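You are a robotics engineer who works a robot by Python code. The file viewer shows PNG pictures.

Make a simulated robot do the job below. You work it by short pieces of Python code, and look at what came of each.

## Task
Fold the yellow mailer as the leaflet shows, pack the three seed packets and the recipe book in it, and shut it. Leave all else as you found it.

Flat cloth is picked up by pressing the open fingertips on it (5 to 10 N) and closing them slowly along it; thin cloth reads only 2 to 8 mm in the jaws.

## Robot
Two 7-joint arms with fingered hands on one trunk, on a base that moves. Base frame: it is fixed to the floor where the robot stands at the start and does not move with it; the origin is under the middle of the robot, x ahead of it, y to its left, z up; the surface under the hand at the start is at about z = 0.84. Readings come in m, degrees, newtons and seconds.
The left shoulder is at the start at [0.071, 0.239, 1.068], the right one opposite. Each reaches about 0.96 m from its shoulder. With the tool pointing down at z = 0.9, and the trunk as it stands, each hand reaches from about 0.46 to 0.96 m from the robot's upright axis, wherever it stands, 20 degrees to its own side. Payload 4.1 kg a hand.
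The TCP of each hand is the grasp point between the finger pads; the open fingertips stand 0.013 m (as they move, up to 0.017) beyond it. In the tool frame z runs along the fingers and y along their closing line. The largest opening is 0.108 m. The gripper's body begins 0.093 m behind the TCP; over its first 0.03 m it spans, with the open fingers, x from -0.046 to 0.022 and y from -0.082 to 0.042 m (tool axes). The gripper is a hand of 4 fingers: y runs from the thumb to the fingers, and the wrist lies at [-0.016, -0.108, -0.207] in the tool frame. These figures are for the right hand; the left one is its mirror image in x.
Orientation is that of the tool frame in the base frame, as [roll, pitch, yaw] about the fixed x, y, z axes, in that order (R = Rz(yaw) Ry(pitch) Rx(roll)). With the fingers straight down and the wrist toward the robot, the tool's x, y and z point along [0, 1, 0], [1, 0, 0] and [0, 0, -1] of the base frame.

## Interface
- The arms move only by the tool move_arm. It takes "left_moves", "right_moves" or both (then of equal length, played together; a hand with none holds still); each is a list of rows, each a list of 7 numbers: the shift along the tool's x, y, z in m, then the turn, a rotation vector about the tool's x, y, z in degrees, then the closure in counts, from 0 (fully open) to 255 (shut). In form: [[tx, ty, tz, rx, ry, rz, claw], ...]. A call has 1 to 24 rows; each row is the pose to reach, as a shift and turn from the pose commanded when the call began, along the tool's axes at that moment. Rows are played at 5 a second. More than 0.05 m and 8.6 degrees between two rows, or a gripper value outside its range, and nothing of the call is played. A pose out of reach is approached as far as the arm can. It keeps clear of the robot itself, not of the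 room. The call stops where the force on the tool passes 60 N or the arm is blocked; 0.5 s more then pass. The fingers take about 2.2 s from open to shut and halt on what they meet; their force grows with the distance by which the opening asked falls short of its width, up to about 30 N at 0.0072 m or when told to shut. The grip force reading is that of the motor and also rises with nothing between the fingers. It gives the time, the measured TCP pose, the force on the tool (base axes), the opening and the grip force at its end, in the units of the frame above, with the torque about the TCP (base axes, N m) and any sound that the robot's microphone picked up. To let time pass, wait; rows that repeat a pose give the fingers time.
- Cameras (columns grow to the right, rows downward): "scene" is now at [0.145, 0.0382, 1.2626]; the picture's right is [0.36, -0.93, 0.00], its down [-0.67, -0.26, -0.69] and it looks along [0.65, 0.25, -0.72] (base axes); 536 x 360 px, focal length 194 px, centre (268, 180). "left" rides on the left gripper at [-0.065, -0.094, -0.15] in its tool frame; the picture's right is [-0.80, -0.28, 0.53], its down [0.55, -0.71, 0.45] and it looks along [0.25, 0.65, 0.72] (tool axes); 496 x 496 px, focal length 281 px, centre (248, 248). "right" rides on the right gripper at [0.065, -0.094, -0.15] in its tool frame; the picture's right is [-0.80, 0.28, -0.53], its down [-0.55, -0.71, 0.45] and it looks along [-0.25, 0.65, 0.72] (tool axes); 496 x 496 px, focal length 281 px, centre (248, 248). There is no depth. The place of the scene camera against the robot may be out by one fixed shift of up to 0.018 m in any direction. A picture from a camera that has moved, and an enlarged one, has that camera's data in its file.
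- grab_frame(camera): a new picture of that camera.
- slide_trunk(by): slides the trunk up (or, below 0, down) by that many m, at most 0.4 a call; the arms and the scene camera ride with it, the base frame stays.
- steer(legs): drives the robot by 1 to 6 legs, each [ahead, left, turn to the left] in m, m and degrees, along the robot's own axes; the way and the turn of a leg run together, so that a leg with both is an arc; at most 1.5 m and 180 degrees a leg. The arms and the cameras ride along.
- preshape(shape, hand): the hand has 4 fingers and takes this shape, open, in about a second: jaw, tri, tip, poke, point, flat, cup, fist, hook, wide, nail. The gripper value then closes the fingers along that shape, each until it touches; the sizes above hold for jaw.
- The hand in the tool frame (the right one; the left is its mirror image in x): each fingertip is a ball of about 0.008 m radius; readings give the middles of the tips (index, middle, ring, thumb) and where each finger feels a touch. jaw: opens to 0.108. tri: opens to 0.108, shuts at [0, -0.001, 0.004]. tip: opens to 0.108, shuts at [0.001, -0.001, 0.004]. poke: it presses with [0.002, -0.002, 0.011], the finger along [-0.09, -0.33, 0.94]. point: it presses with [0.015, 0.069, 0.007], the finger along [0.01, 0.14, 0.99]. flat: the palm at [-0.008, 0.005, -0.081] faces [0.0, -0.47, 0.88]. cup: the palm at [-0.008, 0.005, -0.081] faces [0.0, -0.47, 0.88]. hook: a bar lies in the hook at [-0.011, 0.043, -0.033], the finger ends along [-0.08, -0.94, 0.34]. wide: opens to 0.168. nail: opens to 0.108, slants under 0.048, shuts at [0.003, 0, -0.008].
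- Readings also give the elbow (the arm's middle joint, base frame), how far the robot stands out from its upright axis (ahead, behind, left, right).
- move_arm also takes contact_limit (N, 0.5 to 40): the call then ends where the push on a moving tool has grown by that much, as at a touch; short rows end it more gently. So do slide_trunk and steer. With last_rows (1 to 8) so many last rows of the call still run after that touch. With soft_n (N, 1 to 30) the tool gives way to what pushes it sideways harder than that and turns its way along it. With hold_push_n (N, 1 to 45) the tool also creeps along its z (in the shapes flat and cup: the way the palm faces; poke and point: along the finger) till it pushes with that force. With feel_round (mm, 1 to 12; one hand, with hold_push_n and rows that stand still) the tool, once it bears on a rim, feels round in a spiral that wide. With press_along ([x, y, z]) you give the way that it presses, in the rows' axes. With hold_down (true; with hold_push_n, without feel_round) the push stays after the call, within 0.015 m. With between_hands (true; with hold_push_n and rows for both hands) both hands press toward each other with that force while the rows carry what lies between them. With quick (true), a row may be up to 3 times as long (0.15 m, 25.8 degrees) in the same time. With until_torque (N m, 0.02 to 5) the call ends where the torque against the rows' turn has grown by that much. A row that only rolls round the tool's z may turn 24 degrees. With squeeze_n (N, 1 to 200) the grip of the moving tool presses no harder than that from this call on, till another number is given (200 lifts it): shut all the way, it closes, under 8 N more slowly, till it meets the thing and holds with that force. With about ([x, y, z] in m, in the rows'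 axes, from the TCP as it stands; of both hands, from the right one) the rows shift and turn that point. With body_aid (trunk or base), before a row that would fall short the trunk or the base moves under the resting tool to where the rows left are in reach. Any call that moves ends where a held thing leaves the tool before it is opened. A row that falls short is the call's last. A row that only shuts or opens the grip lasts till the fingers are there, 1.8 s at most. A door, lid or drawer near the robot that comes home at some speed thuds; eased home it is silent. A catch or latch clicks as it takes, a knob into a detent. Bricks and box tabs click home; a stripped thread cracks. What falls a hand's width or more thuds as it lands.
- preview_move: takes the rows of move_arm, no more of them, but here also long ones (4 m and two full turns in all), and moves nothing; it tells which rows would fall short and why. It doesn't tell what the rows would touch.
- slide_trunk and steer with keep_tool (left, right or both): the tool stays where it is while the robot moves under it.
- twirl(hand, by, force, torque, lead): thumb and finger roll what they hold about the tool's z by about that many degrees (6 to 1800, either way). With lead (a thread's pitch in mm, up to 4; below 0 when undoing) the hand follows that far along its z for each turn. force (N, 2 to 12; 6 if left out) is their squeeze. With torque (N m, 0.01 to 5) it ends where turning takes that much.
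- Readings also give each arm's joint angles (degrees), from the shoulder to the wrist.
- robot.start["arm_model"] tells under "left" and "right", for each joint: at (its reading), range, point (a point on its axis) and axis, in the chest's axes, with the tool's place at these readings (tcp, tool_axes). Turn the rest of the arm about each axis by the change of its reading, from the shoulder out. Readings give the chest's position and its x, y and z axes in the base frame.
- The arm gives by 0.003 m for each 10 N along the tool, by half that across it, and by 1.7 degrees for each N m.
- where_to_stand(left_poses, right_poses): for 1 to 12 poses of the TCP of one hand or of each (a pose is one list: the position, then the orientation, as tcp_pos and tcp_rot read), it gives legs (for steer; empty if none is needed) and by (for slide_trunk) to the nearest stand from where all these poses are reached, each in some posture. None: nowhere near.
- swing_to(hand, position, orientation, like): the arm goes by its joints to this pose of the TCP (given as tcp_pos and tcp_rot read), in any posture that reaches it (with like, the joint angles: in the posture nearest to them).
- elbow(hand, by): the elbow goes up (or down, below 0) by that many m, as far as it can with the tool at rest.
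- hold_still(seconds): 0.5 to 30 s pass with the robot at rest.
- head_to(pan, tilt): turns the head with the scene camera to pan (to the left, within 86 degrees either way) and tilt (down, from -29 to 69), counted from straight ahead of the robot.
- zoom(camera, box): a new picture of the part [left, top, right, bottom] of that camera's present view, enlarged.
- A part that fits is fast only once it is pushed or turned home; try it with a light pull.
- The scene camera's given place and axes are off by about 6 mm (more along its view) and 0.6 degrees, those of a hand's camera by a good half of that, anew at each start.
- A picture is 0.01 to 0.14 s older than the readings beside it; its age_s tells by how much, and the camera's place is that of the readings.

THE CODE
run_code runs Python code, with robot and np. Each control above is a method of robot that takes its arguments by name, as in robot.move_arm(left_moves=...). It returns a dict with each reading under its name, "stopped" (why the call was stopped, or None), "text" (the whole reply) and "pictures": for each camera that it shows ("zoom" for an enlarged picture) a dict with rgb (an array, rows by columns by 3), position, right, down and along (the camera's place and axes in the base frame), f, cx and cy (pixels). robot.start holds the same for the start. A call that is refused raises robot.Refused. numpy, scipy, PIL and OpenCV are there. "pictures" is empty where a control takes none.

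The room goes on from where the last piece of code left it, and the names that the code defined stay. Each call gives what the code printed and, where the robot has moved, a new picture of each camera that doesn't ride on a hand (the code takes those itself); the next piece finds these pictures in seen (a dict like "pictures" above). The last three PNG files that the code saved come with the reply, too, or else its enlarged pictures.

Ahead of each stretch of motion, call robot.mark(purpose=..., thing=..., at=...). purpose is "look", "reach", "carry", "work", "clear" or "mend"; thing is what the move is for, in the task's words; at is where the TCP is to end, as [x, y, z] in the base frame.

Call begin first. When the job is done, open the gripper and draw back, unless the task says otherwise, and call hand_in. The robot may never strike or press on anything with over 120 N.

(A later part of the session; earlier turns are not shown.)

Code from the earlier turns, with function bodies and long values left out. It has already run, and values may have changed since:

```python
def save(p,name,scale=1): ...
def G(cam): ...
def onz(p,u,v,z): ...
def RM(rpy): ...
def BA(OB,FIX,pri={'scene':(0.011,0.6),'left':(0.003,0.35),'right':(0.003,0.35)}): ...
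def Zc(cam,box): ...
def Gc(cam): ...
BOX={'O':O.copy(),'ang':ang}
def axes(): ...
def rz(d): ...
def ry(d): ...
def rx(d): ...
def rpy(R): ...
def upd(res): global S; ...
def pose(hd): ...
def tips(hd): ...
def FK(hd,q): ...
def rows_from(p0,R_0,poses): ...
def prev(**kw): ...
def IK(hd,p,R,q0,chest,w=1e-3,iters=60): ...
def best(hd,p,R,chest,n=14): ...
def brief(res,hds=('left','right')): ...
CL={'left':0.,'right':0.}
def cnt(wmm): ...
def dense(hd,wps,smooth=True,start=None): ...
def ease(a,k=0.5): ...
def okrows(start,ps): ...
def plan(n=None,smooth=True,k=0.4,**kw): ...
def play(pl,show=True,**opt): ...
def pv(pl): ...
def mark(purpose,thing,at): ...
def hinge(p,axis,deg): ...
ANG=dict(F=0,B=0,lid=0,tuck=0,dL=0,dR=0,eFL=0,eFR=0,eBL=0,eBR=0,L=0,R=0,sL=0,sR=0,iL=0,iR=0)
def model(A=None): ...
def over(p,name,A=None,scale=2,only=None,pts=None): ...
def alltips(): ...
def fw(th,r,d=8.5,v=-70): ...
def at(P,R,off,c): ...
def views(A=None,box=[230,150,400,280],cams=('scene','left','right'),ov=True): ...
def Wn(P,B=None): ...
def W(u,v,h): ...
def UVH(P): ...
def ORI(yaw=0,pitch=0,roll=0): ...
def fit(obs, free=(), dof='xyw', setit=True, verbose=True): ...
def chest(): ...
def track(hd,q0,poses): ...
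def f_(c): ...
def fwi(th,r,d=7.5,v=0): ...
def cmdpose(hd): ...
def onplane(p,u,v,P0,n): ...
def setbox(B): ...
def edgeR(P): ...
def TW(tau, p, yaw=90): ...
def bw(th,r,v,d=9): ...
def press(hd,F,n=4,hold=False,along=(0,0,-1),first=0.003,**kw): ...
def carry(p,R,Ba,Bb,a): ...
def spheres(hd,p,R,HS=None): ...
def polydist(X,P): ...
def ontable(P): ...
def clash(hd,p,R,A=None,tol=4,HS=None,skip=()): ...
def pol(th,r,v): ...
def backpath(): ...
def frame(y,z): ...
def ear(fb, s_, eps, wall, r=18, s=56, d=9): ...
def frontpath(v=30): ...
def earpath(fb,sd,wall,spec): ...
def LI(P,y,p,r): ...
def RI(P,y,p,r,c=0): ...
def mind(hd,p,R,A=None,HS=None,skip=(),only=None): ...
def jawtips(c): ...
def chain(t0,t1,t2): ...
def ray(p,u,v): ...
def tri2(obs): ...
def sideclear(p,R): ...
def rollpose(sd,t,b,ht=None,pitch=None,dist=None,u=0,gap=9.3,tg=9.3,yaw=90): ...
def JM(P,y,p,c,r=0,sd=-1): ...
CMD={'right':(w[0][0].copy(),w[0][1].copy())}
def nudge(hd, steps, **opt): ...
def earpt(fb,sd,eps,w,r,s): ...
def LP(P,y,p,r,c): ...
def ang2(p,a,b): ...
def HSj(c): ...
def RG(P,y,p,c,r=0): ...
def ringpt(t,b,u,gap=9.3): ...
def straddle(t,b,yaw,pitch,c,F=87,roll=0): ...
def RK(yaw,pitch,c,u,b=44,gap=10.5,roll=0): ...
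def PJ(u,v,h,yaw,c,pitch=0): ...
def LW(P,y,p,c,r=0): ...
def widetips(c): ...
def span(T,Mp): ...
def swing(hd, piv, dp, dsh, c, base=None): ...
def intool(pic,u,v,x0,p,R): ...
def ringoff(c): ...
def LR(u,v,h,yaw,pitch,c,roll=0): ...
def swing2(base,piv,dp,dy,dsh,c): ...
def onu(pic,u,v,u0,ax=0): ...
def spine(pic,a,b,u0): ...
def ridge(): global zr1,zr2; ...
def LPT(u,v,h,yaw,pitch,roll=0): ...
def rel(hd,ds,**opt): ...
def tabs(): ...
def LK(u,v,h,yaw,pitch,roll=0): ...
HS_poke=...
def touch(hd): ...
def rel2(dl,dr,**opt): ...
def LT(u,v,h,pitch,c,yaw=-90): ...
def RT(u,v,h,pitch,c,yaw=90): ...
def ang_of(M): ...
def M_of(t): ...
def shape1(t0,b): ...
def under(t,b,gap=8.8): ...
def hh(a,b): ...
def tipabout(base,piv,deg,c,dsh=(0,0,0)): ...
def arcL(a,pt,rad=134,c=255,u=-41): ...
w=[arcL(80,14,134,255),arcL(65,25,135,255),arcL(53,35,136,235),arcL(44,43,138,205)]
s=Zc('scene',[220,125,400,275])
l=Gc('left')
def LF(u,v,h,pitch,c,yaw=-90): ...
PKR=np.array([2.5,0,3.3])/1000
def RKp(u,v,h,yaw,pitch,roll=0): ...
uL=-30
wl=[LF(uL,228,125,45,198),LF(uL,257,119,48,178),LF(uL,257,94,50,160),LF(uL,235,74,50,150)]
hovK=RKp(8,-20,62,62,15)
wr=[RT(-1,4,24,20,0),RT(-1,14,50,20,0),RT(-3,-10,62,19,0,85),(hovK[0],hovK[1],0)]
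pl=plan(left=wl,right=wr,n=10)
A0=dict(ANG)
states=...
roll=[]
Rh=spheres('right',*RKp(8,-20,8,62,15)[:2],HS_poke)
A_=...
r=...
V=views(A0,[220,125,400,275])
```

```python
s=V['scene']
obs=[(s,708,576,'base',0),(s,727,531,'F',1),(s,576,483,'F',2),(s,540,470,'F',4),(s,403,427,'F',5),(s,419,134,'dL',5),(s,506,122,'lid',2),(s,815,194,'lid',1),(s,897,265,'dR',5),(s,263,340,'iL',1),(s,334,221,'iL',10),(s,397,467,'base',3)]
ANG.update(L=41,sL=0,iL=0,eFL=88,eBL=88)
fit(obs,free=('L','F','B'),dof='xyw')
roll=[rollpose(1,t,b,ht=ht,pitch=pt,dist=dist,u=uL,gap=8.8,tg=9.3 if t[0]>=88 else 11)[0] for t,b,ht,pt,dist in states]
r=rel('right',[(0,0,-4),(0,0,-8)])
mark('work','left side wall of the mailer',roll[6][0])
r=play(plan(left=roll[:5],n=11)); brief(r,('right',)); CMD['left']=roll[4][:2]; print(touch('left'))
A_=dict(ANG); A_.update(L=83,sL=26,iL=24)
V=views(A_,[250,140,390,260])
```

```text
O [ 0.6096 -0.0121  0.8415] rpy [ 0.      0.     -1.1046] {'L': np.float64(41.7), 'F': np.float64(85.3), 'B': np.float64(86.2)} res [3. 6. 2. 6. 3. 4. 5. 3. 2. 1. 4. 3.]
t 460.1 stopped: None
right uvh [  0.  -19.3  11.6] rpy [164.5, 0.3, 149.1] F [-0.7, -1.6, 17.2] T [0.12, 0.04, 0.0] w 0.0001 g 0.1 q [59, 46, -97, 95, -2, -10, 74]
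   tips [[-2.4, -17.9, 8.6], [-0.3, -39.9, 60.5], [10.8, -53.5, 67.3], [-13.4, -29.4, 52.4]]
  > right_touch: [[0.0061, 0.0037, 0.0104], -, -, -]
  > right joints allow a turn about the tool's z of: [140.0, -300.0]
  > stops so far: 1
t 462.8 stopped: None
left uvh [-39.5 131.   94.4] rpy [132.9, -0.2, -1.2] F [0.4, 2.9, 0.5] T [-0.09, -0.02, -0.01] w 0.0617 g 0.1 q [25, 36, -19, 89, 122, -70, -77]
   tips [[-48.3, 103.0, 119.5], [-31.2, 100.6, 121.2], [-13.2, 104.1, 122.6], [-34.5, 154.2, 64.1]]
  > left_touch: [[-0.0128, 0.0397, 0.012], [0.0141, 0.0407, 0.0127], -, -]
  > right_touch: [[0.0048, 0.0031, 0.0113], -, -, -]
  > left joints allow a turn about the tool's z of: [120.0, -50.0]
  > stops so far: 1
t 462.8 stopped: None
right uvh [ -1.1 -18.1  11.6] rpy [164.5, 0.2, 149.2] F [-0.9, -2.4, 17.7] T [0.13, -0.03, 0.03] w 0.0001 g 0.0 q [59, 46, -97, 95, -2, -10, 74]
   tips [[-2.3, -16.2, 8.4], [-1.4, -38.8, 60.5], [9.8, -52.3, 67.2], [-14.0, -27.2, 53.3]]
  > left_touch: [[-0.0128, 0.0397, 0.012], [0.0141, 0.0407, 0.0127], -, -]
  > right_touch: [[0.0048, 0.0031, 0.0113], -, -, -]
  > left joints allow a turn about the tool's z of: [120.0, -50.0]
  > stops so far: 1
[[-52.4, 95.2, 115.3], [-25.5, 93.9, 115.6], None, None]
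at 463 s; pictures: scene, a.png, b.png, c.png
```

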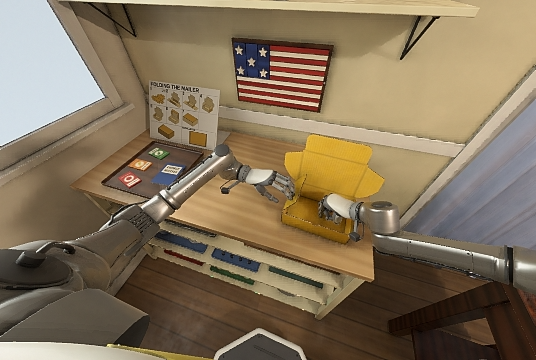

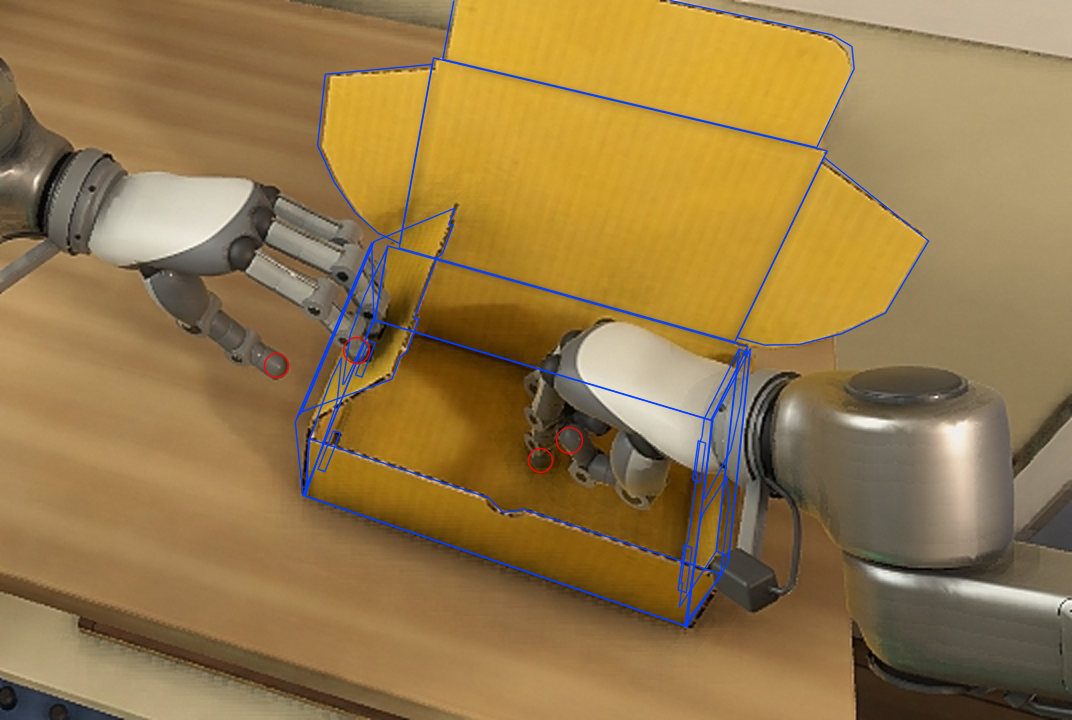

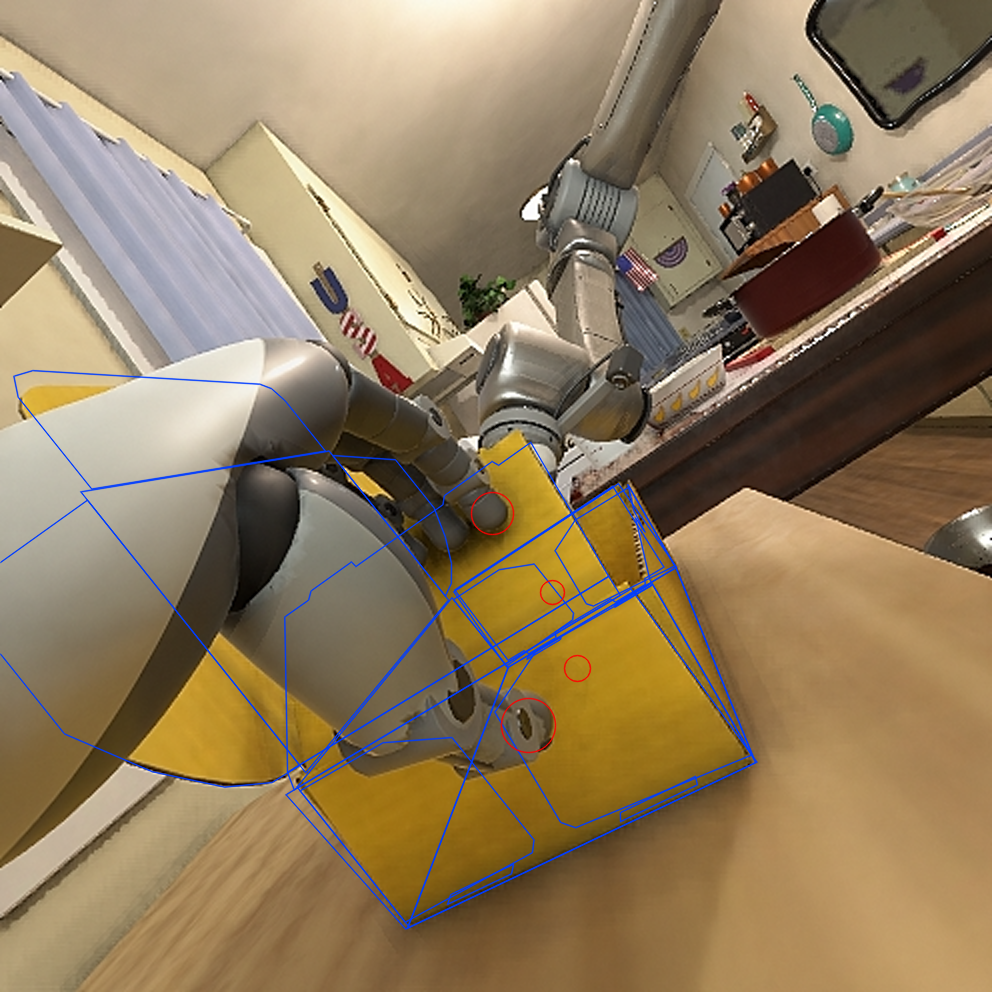

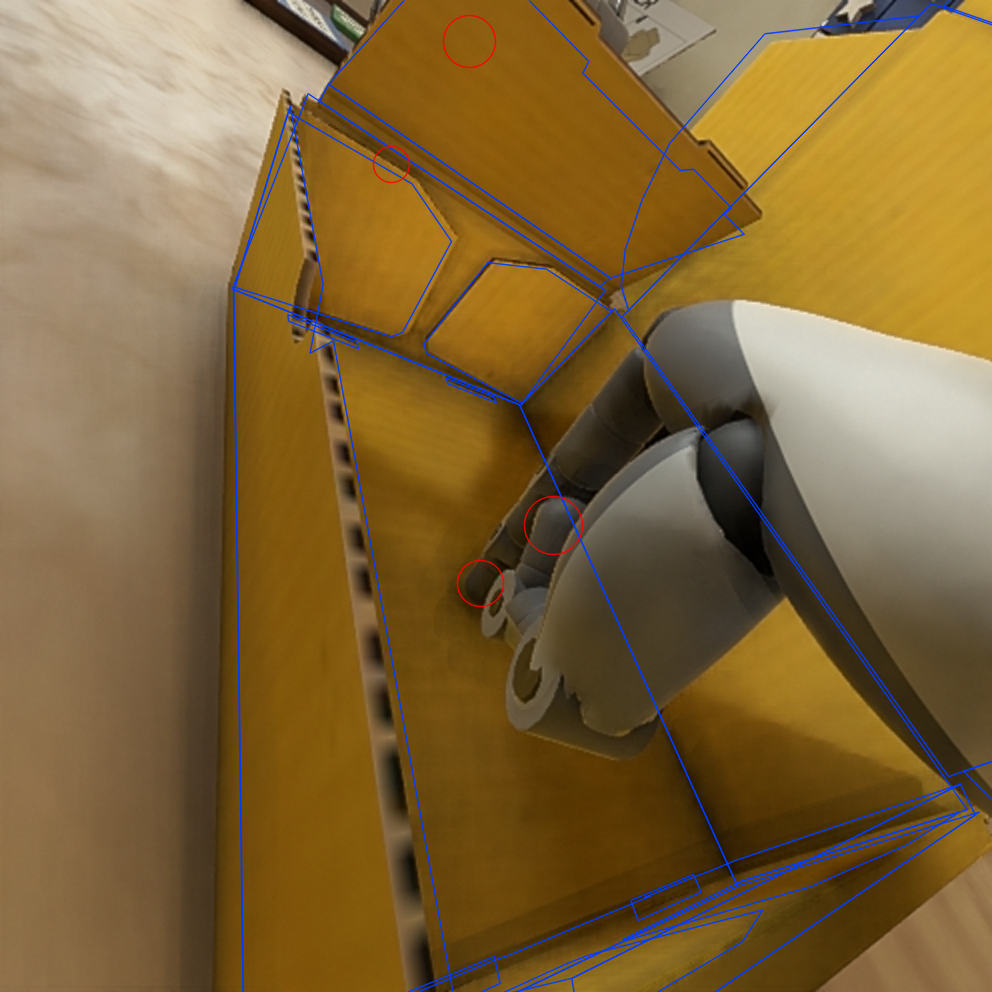

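```python
def sh(P,dv,dh): return (P[0]+BOX['R']@np.array([0,dv,dh])/1000,P[1],P[2])
w=[sh(roll[5],2,-2),sh(roll[6],1.5,-3),sh(roll[7],1,-3),sh(roll[8],0,-3)]
mark('work','left inner wall of the mailer',w[-1][0])
r=play(plan(left=w,n=10),squeeze_n=8); brief(r,('right',)); CMD['left']=w[-1][:2]; print(touch('left'))
A_=dict(ANG); A_.update(L=89,sL=55,iL=80)
V=views(A_,[250,140,390,260])
```

```text
t 465.3 stopped: None
left uvh [-40.6 102.8  47.6] rpy [161.5, 0.0, -0.8] F [0.7, 0.8, 3.2] T [-0.08, -0.03, -0.04] w 0.044 g 5.5 q [34, 40, -38, 100, 95, -61, -53]
   tips [[-48.8, 73.8, 53.2], [-32.0, 72.2, 54.2], [-13.9, 75.3, 57.5], [-38.4, 126.6, 37.2]]
  > left_touch: [[-0.0083, 0.0242, 0.0072], [0.0096, 0.0244, 0.0079], -, [0.0014, -0.0191, 0.0054]]
  > right_touch: [[0.0058, 0.0003, 0.0113], -, -, -]
  > left joints allow a turn about the tool's z of: [150.0, -150.0]
  > stops so far: 1
t 465.3 stopped: None
right uvh [  0.5 -16.7  12.3] rpy [164.4, 0.2, 149.2] F [2.9, 3.2, 16.4] T [0.1, 0.05, -0.01] w 0.0001 g 0.1 q [59, 46, -97, 95, -2, -10, 74]
   tips [[-3.1, -17.1, 9.2], [0.2, -37.5, 61.1], [11.3, -51.0, 67.9], [-12.5, -25.8, 54.0]]
  > left_touch: [[-0.0083, 0.0242, 0.0072], [0.0096, 0.0244, 0.0079], -, [0.0014, -0.0191, 0.0054]]
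  > right_touch: [[0.0058, 0.0003, 0.0113], -, -, -]
  > left joints allow a turn about the tool's z of: [150.0, -150.0]
  > stops so far: 1
[[-48.8, 77.6, 48.5], [-30.9, 77.3, 47.9], None, [-39.3, 119.3, 36.4]]
at 465 s; pictures: scene, a.png, b.png, c.png
```

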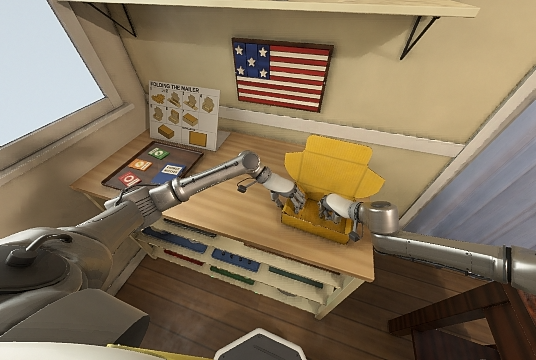

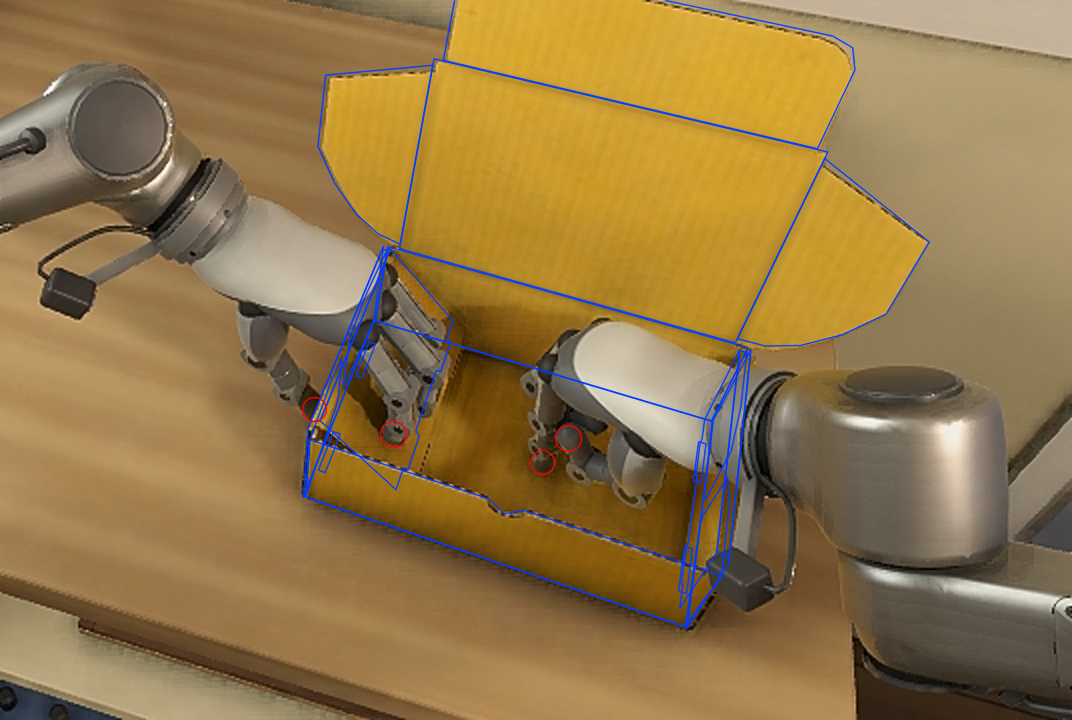

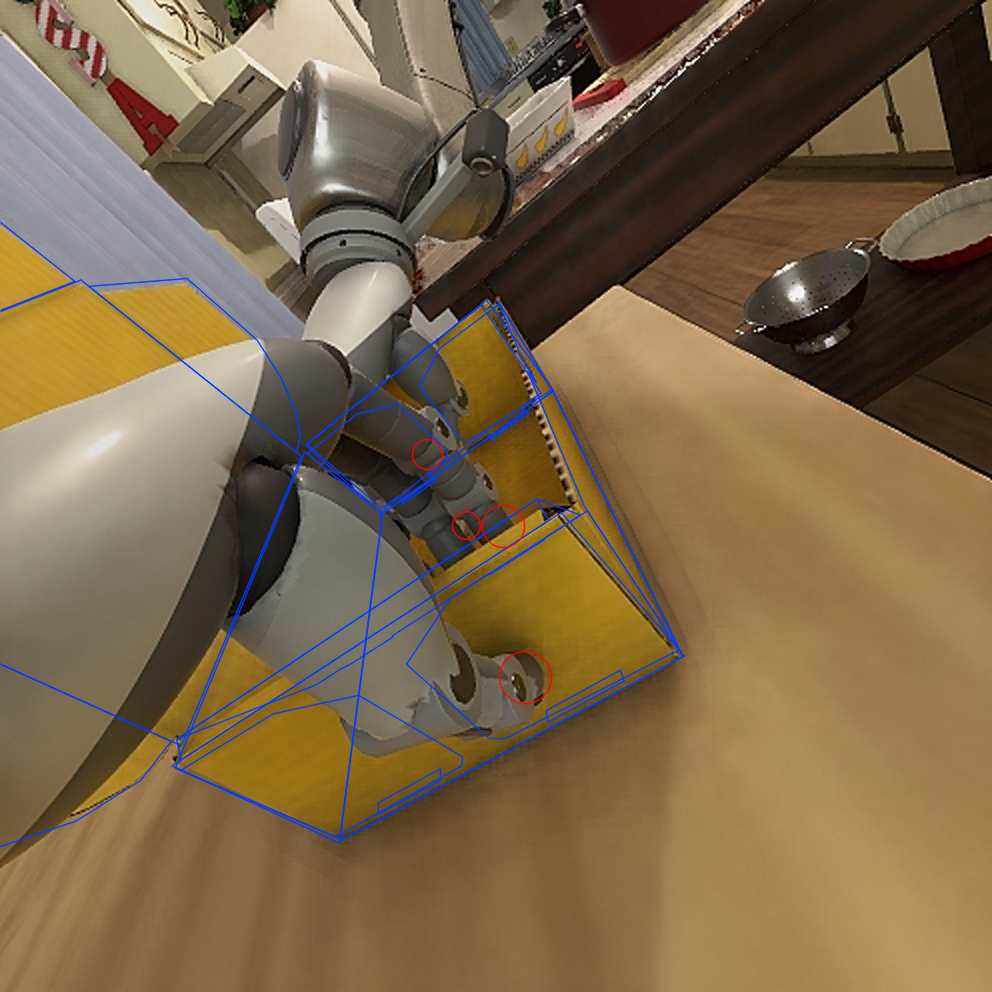

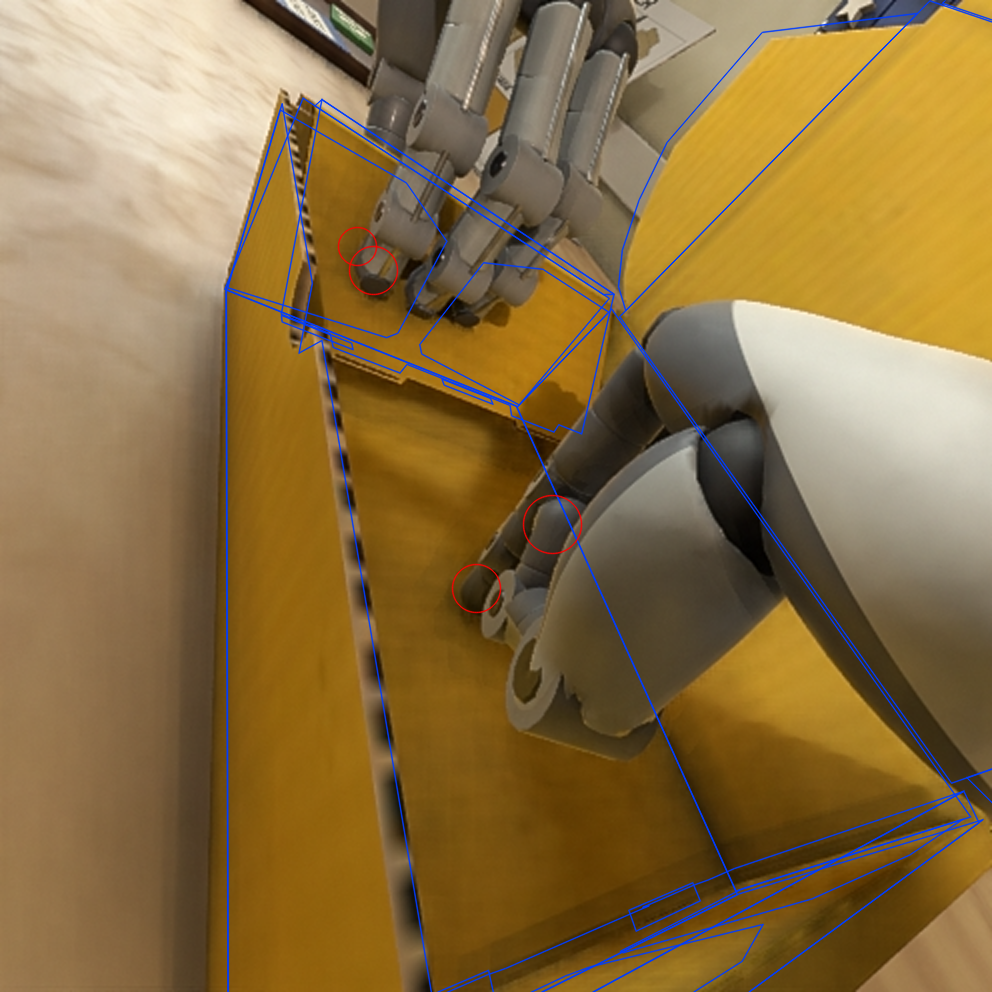

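```python
w=[sh(roll[9],-1,-3),sh(roll[10],-1,-3)]
fin=(W(-40,114,29),ORI(-90,1,0),240)
pl=plan(left=w+[fin],n=14,k=0); pl['left']+=[(fin[0],fin[1],255)]*5
r=play(pl,squeeze_n=14); brief(r,('right',)); CMD['left']=fin[:2]; print(touch('left'))
save(Zc('right',[130,35,330,235]),'a.png',2)
save(Zc('left',[220,170,320,270]),'b.png',2)
over(Zc('scene',[250,140,390,260]),'c.png',dict(L=90,sL=60,iL=120),pts=alltips())
```

```text
t 469.8 stopped: None
left uvh [-39.7 111.6  33.4] rpy [178.7, -0.1, -1.1] F [-0.1, -3.4, 14.0] T [-0.14, -0.01, -0.05] w 0.0255 g 14.3 q [40, 41, -48, 103, 80, -65, -39]
   tips [[-47.6, 93.9, 31.0], [-30.8, 92.5, 32.1], [-12.2, 92.9, 33.5], [-39.9, 124.9, 30.7]]
  > left_mean force: [0.16, -3.4, 13.26]
  > left_touch: [[-0.0079, 0.013, 0.0053], [0.0088, 0.0132, 0.0035], [0.0272, 0.0125, 0.0012], [0.0001, -0.0076, 0.0018]]
  > right_mean force: [0.81, 3.98, 16.11]
  > right_touch: [[0.0072, -0.0037, 0.0088], -, -, -]
  > left joints allow a turn about the tool's z of: [160.0, -150.0]
  > stops so far: 1
t 469.8 stopped: None
right uvh [ -0.4 -16.2  11.9] rpy [164.5, 0.1, 149.2] F [0.4, 3.3, 14.8] T [0.1, 0.09, 0.0] w 0.0001 g 0.0 q [59, 46, -97, 95, -2, -10, 74]
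   tips [[-6.7, -18.9, 10.0], [-0.6, -36.9, 60.8], [10.5, -50.5, 67.5], [-13.3, -25.3, 53.6]]
  > left_mean force: [0.16, -3.4, 13.26]
  > left_touch: [[-0.0079, 0.013, 0.0053], [0.0088, 0.0132, 0.0035], [0.0272, 0.0125, 0.0012], [0.0001, -0.0076, 0.0018]]
  > right_mean force: [0.81, 3.98, 16.11]
  > right_touch: [[0.0072, -0.0037, 0.0088], -, -, -]
  > left joints allow a turn about the tool's z of: [160.0, -150.0]
  > stops so far: 1
[[-47.6, 98.5, 28.4], [-30.9, 98.3, 30.2], [-12.5, 99.0, 32.5], [-39.6, 119.1, 31.4]]
at 470 s; pictures: scene, a.png, b.png, c.png
```

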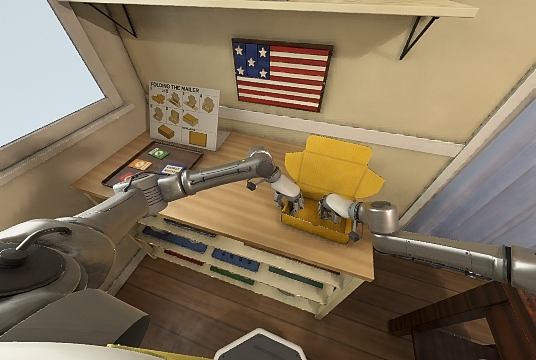

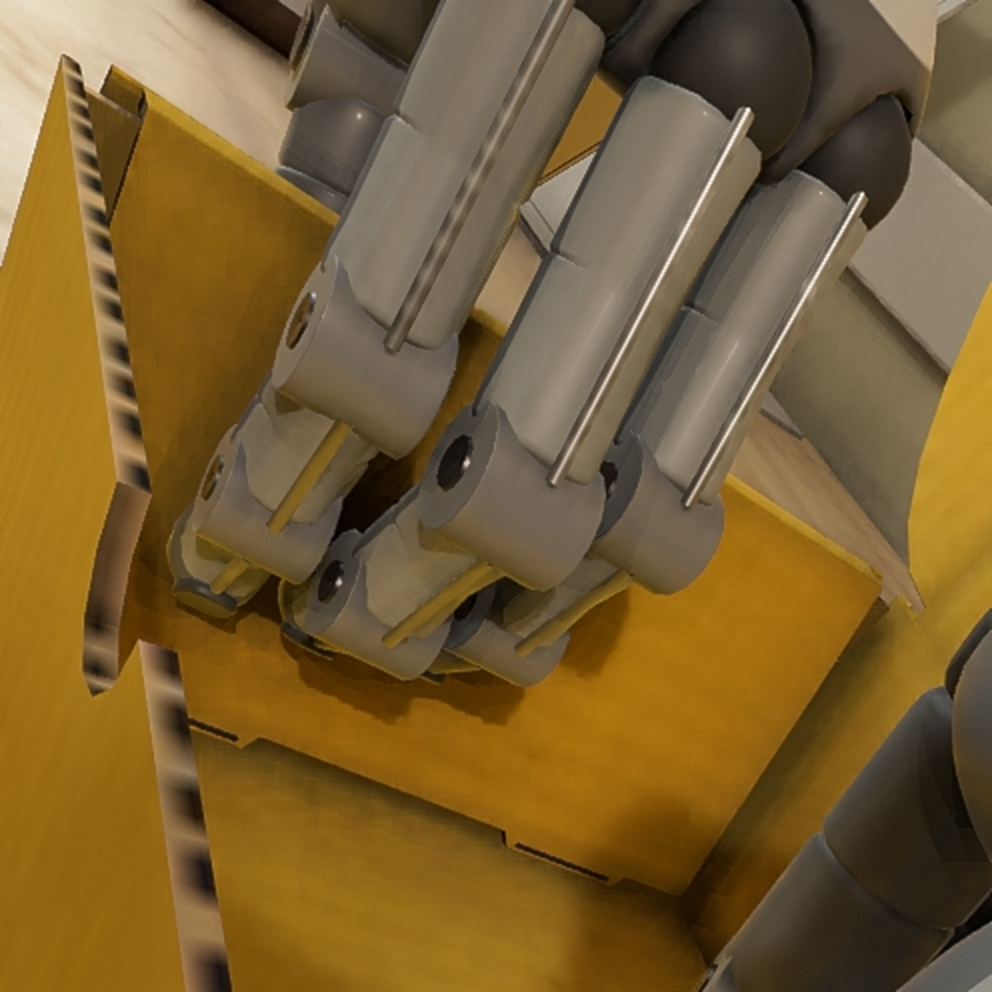

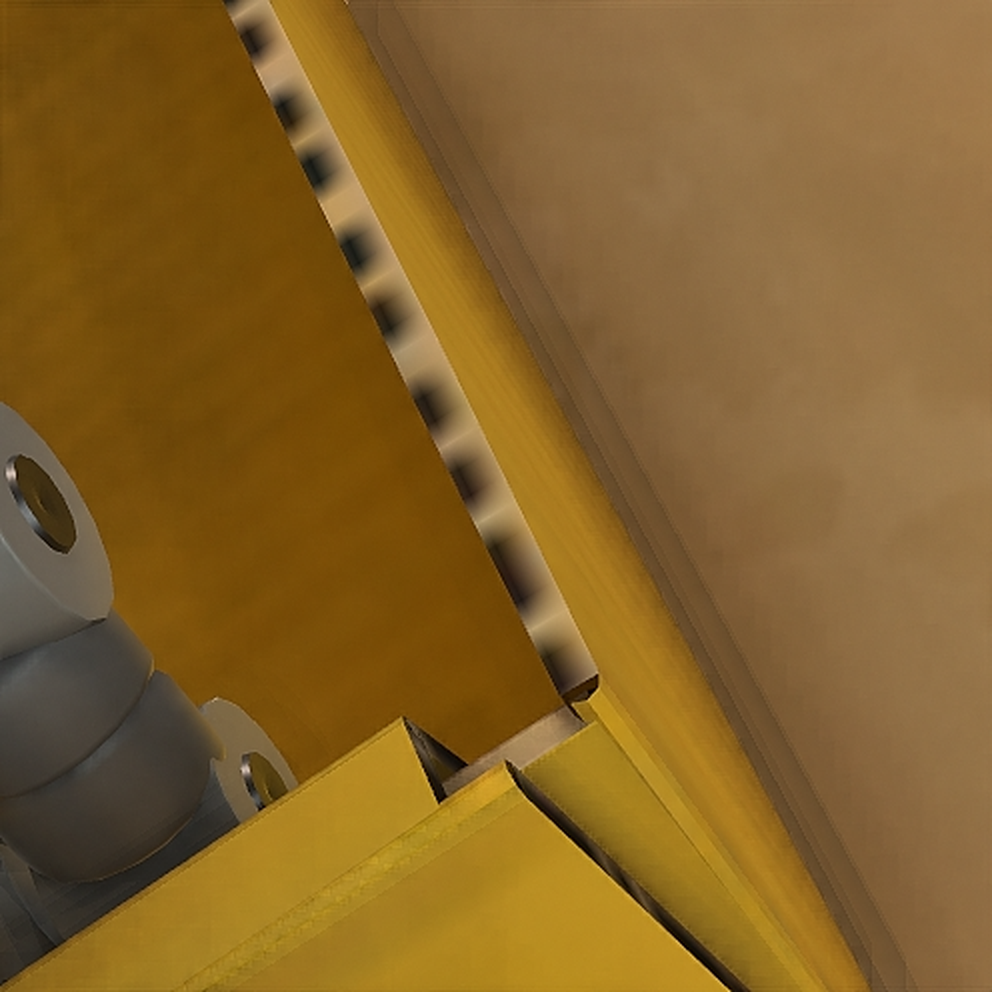

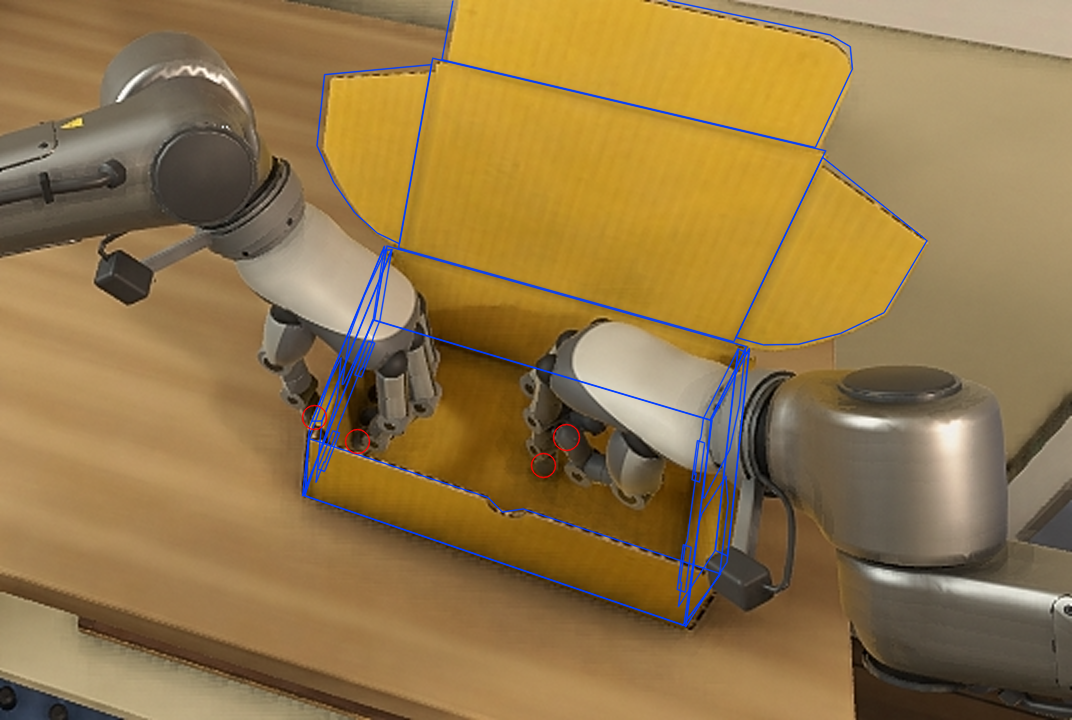

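```python
r=nudge('left',[(0,-1,3),(0,-1.5,6),(0,-1,7),(0,-0.5,7),(0,0,7),(0,0,7),(0,0,7),(0,0,7)],squeeze_n=16)
print(touch('left'))
save(Zc('right',[130,35,330,235]),'a.png',2)
save(Zc('left',[220,200,320,300]),'b.png',2)
```

```text
t 471.9 stopped: None
left uvh [-39.1 111.2  35.7] rpy [178.8, 0.1, -1.1] F [2.1, -2.3, -0.1] T [-0.04, 0.03, -0.03] w 0.0228 g 16.5 q [40, 41, -48, 103, 80, -65, -38]
   tips [[-47.2, 94.6, 33.7], [-29.8, 93.0, 33.0], [-11.9, 92.9, 36.7], [-39.3, 124.5, 33.0]]
  > left_mean force: [1.62, -3.11, 0.44]
  > left_touch: [[-0.0083, 0.0121, 0.0046], [0.0088, 0.0118, 0.0042], [0.0269, 0.0119, 0.0003], [0.0001, -0.0072, 0.0028]]
  > right_mean force: [-1.66, 2.13, 15.98]
  > right_touch: [[0.0064, -0.0029, 0.0094], -, -, -]
  > left joints allow a turn about the tool's z of: [160.0, -150.0]
  > stops so far: 1
[[-47.4, 99.0, 31.4], [-30.3, 99.3, 31.7], [-12.2, 99.3, 35.6], [-39.0, 118.3, 32.7]]
at 472 s; pictures: scene, a.png, b.png
```

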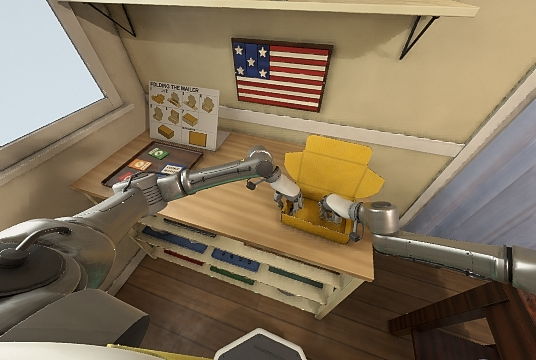

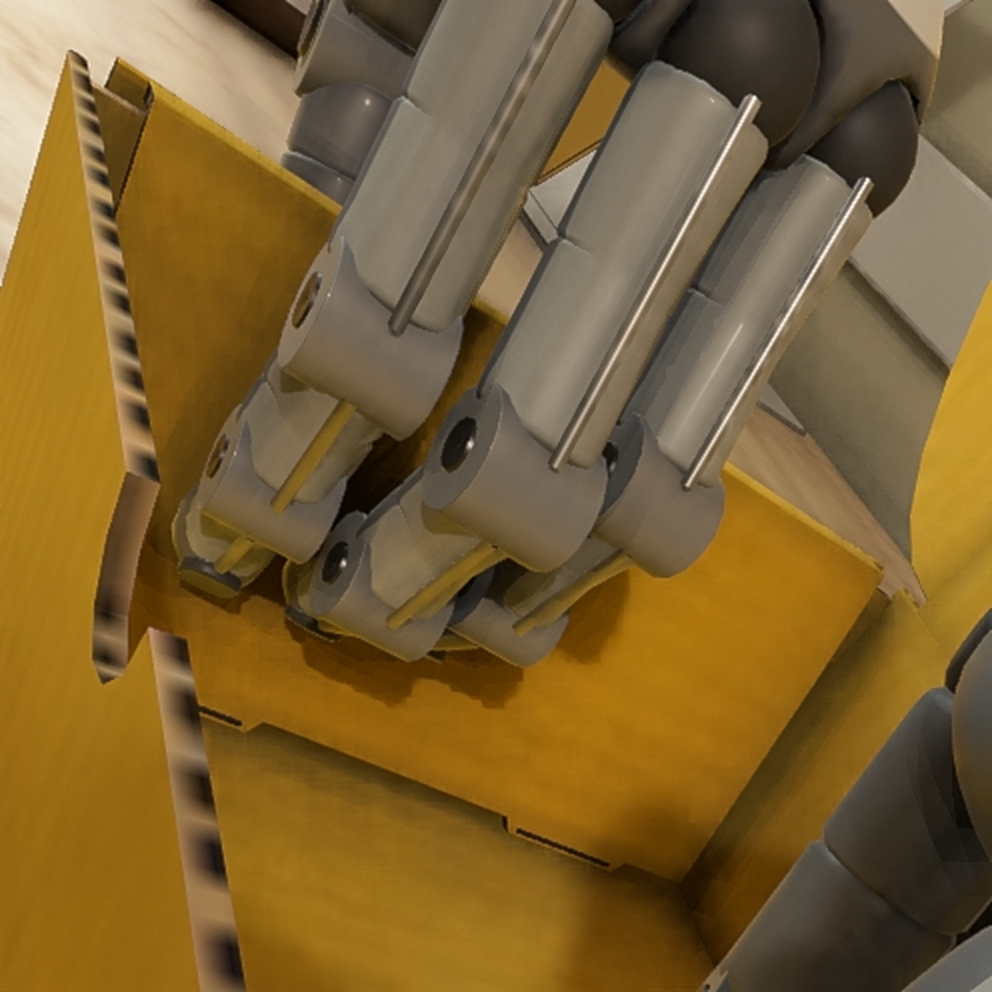

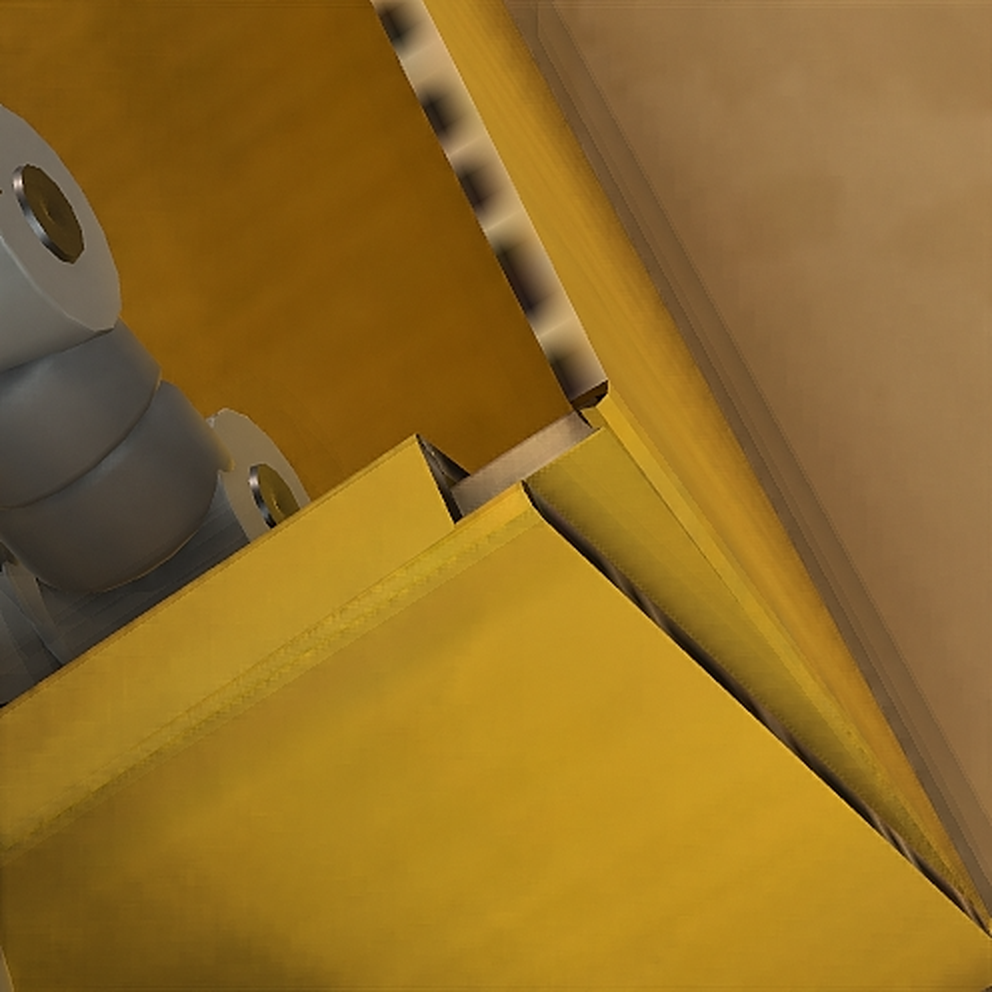

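```python
z=Zc('right',[220,180,280,230]); save(z,'a.png',2); print(np.round(UVH(np.array(z['position']))))
zz=Zc('scene',[275,200,315,235]); save(zz,'b.png',2)
for q in ((505,825),(515,833),(610,868),(625,863),(685,877)):
    pass
zb=Zc('right',[130,35,330,235])
for q in ((513,833),(610,868),(683,877),(243,731)): print(np.round(UVH(onz(zb,q[0]/2,q[1]/2,0.8415)),1))
```

```text
[-122. -106.  127.]
[29.8 93.5  0. ]
[55.5 93.8  0. ]
[ 80.  100.8   0. ]
[-28.8  94.2   0. ]
at 472 s; pictures: a.png, b.png
```

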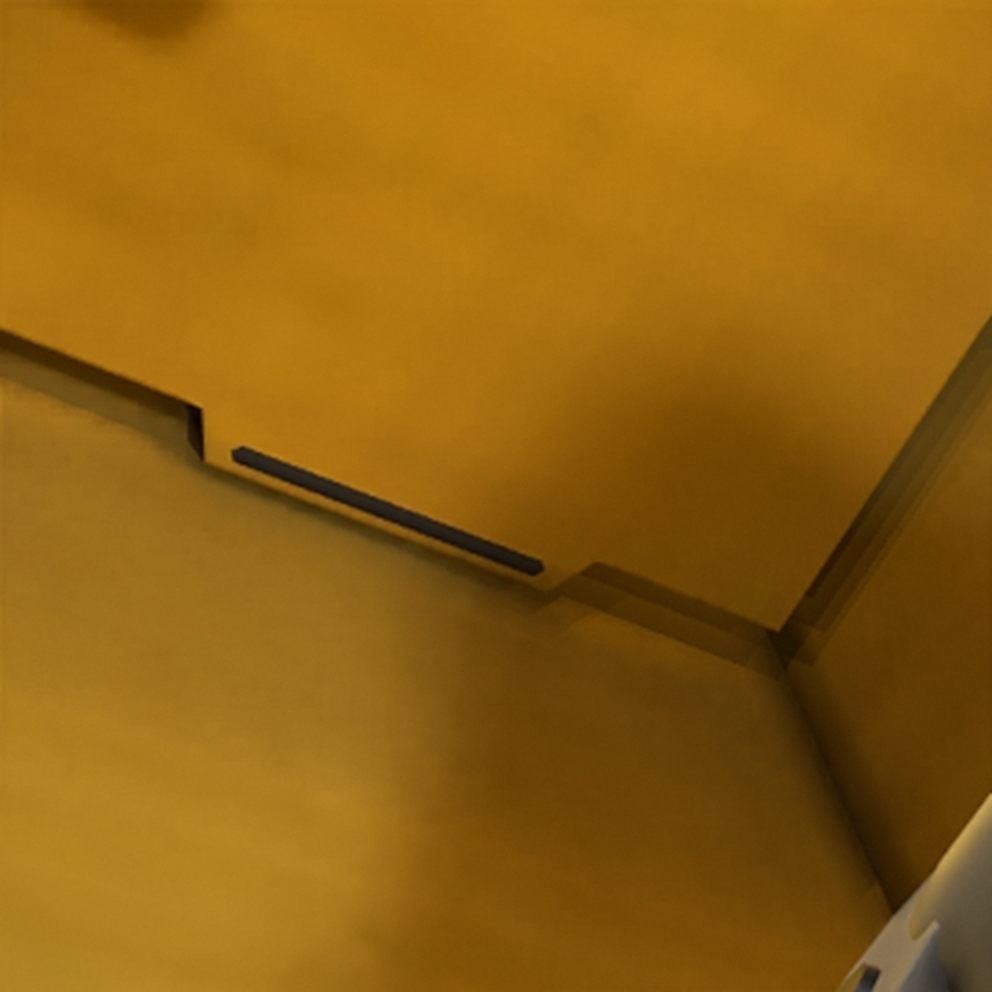

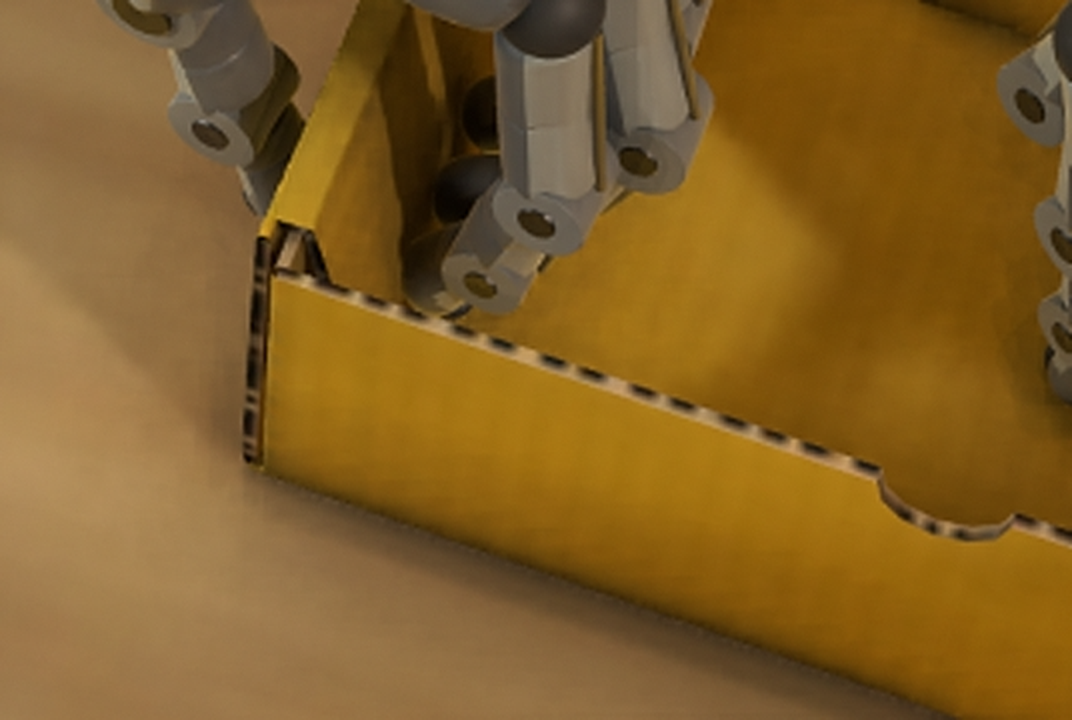

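```python
pc=UVH(CMD['left'][0]); print(pc)
rows=[(W(pc[0],pc[1],pc[2]+0.17*a),ORI(-90,1+a,0),255) for a in (3,6,9,12,12,12,12,12,12)]
r=upd(robot.move_arm(left_moves=rows_from(*CMD['left'],rows))); CMD['left']=rows[-1][:2]; brief(r,('left',)); print(touch('left'))
save(Zc('right',[130,35,330,235]),'a.png',2)
save(Zc('left',[220,200,320,300]),'b.png',2)
```

```text
[-40. 114.  36.]
t 474.2 stopped: None
left uvh [-40.1 114.5  35.9] rpy [167.0, 0.0, -1.0] F [3.4, 2.4, 0.0] T [0.06, -0.02, 0.07] w 0.0206 g 16.3 q [35, 42, -42, 100, 91, -61, -50]
   tips [[-50.1, 97.9, 35.8], [-31.3, 98.3, 35.8], [-13.7, 97.9, 40.7], [-40.0, 127.3, 31.6]]
  > left_mean force: [2.57, 1.46, 0.1]
  > left_touch: [[-0.0098, 0.0098, 0.0044], [0.0093, 0.0113, 0.0033], [0.0271, 0.0102, -0.0002], [-0.0008, -0.0069, 0.0029]]
  > right_mean force: [-5.27, -3.55, 16.88]
  > right_touch: [[0.0046, 0.0038, 0.0101], -, -, -]
  > left joints allow a turn about the tool's z of: [160.0, -150.0]
  > stops so far: 1
[[-49.8, 103.9, 33.8], [-30.7, 102.7, 35.2], [-12.9, 104.6, 38.4], [-40.9, 120.5, 31.5]]
at 474 s; pictures: scene, a.png, b.png
```

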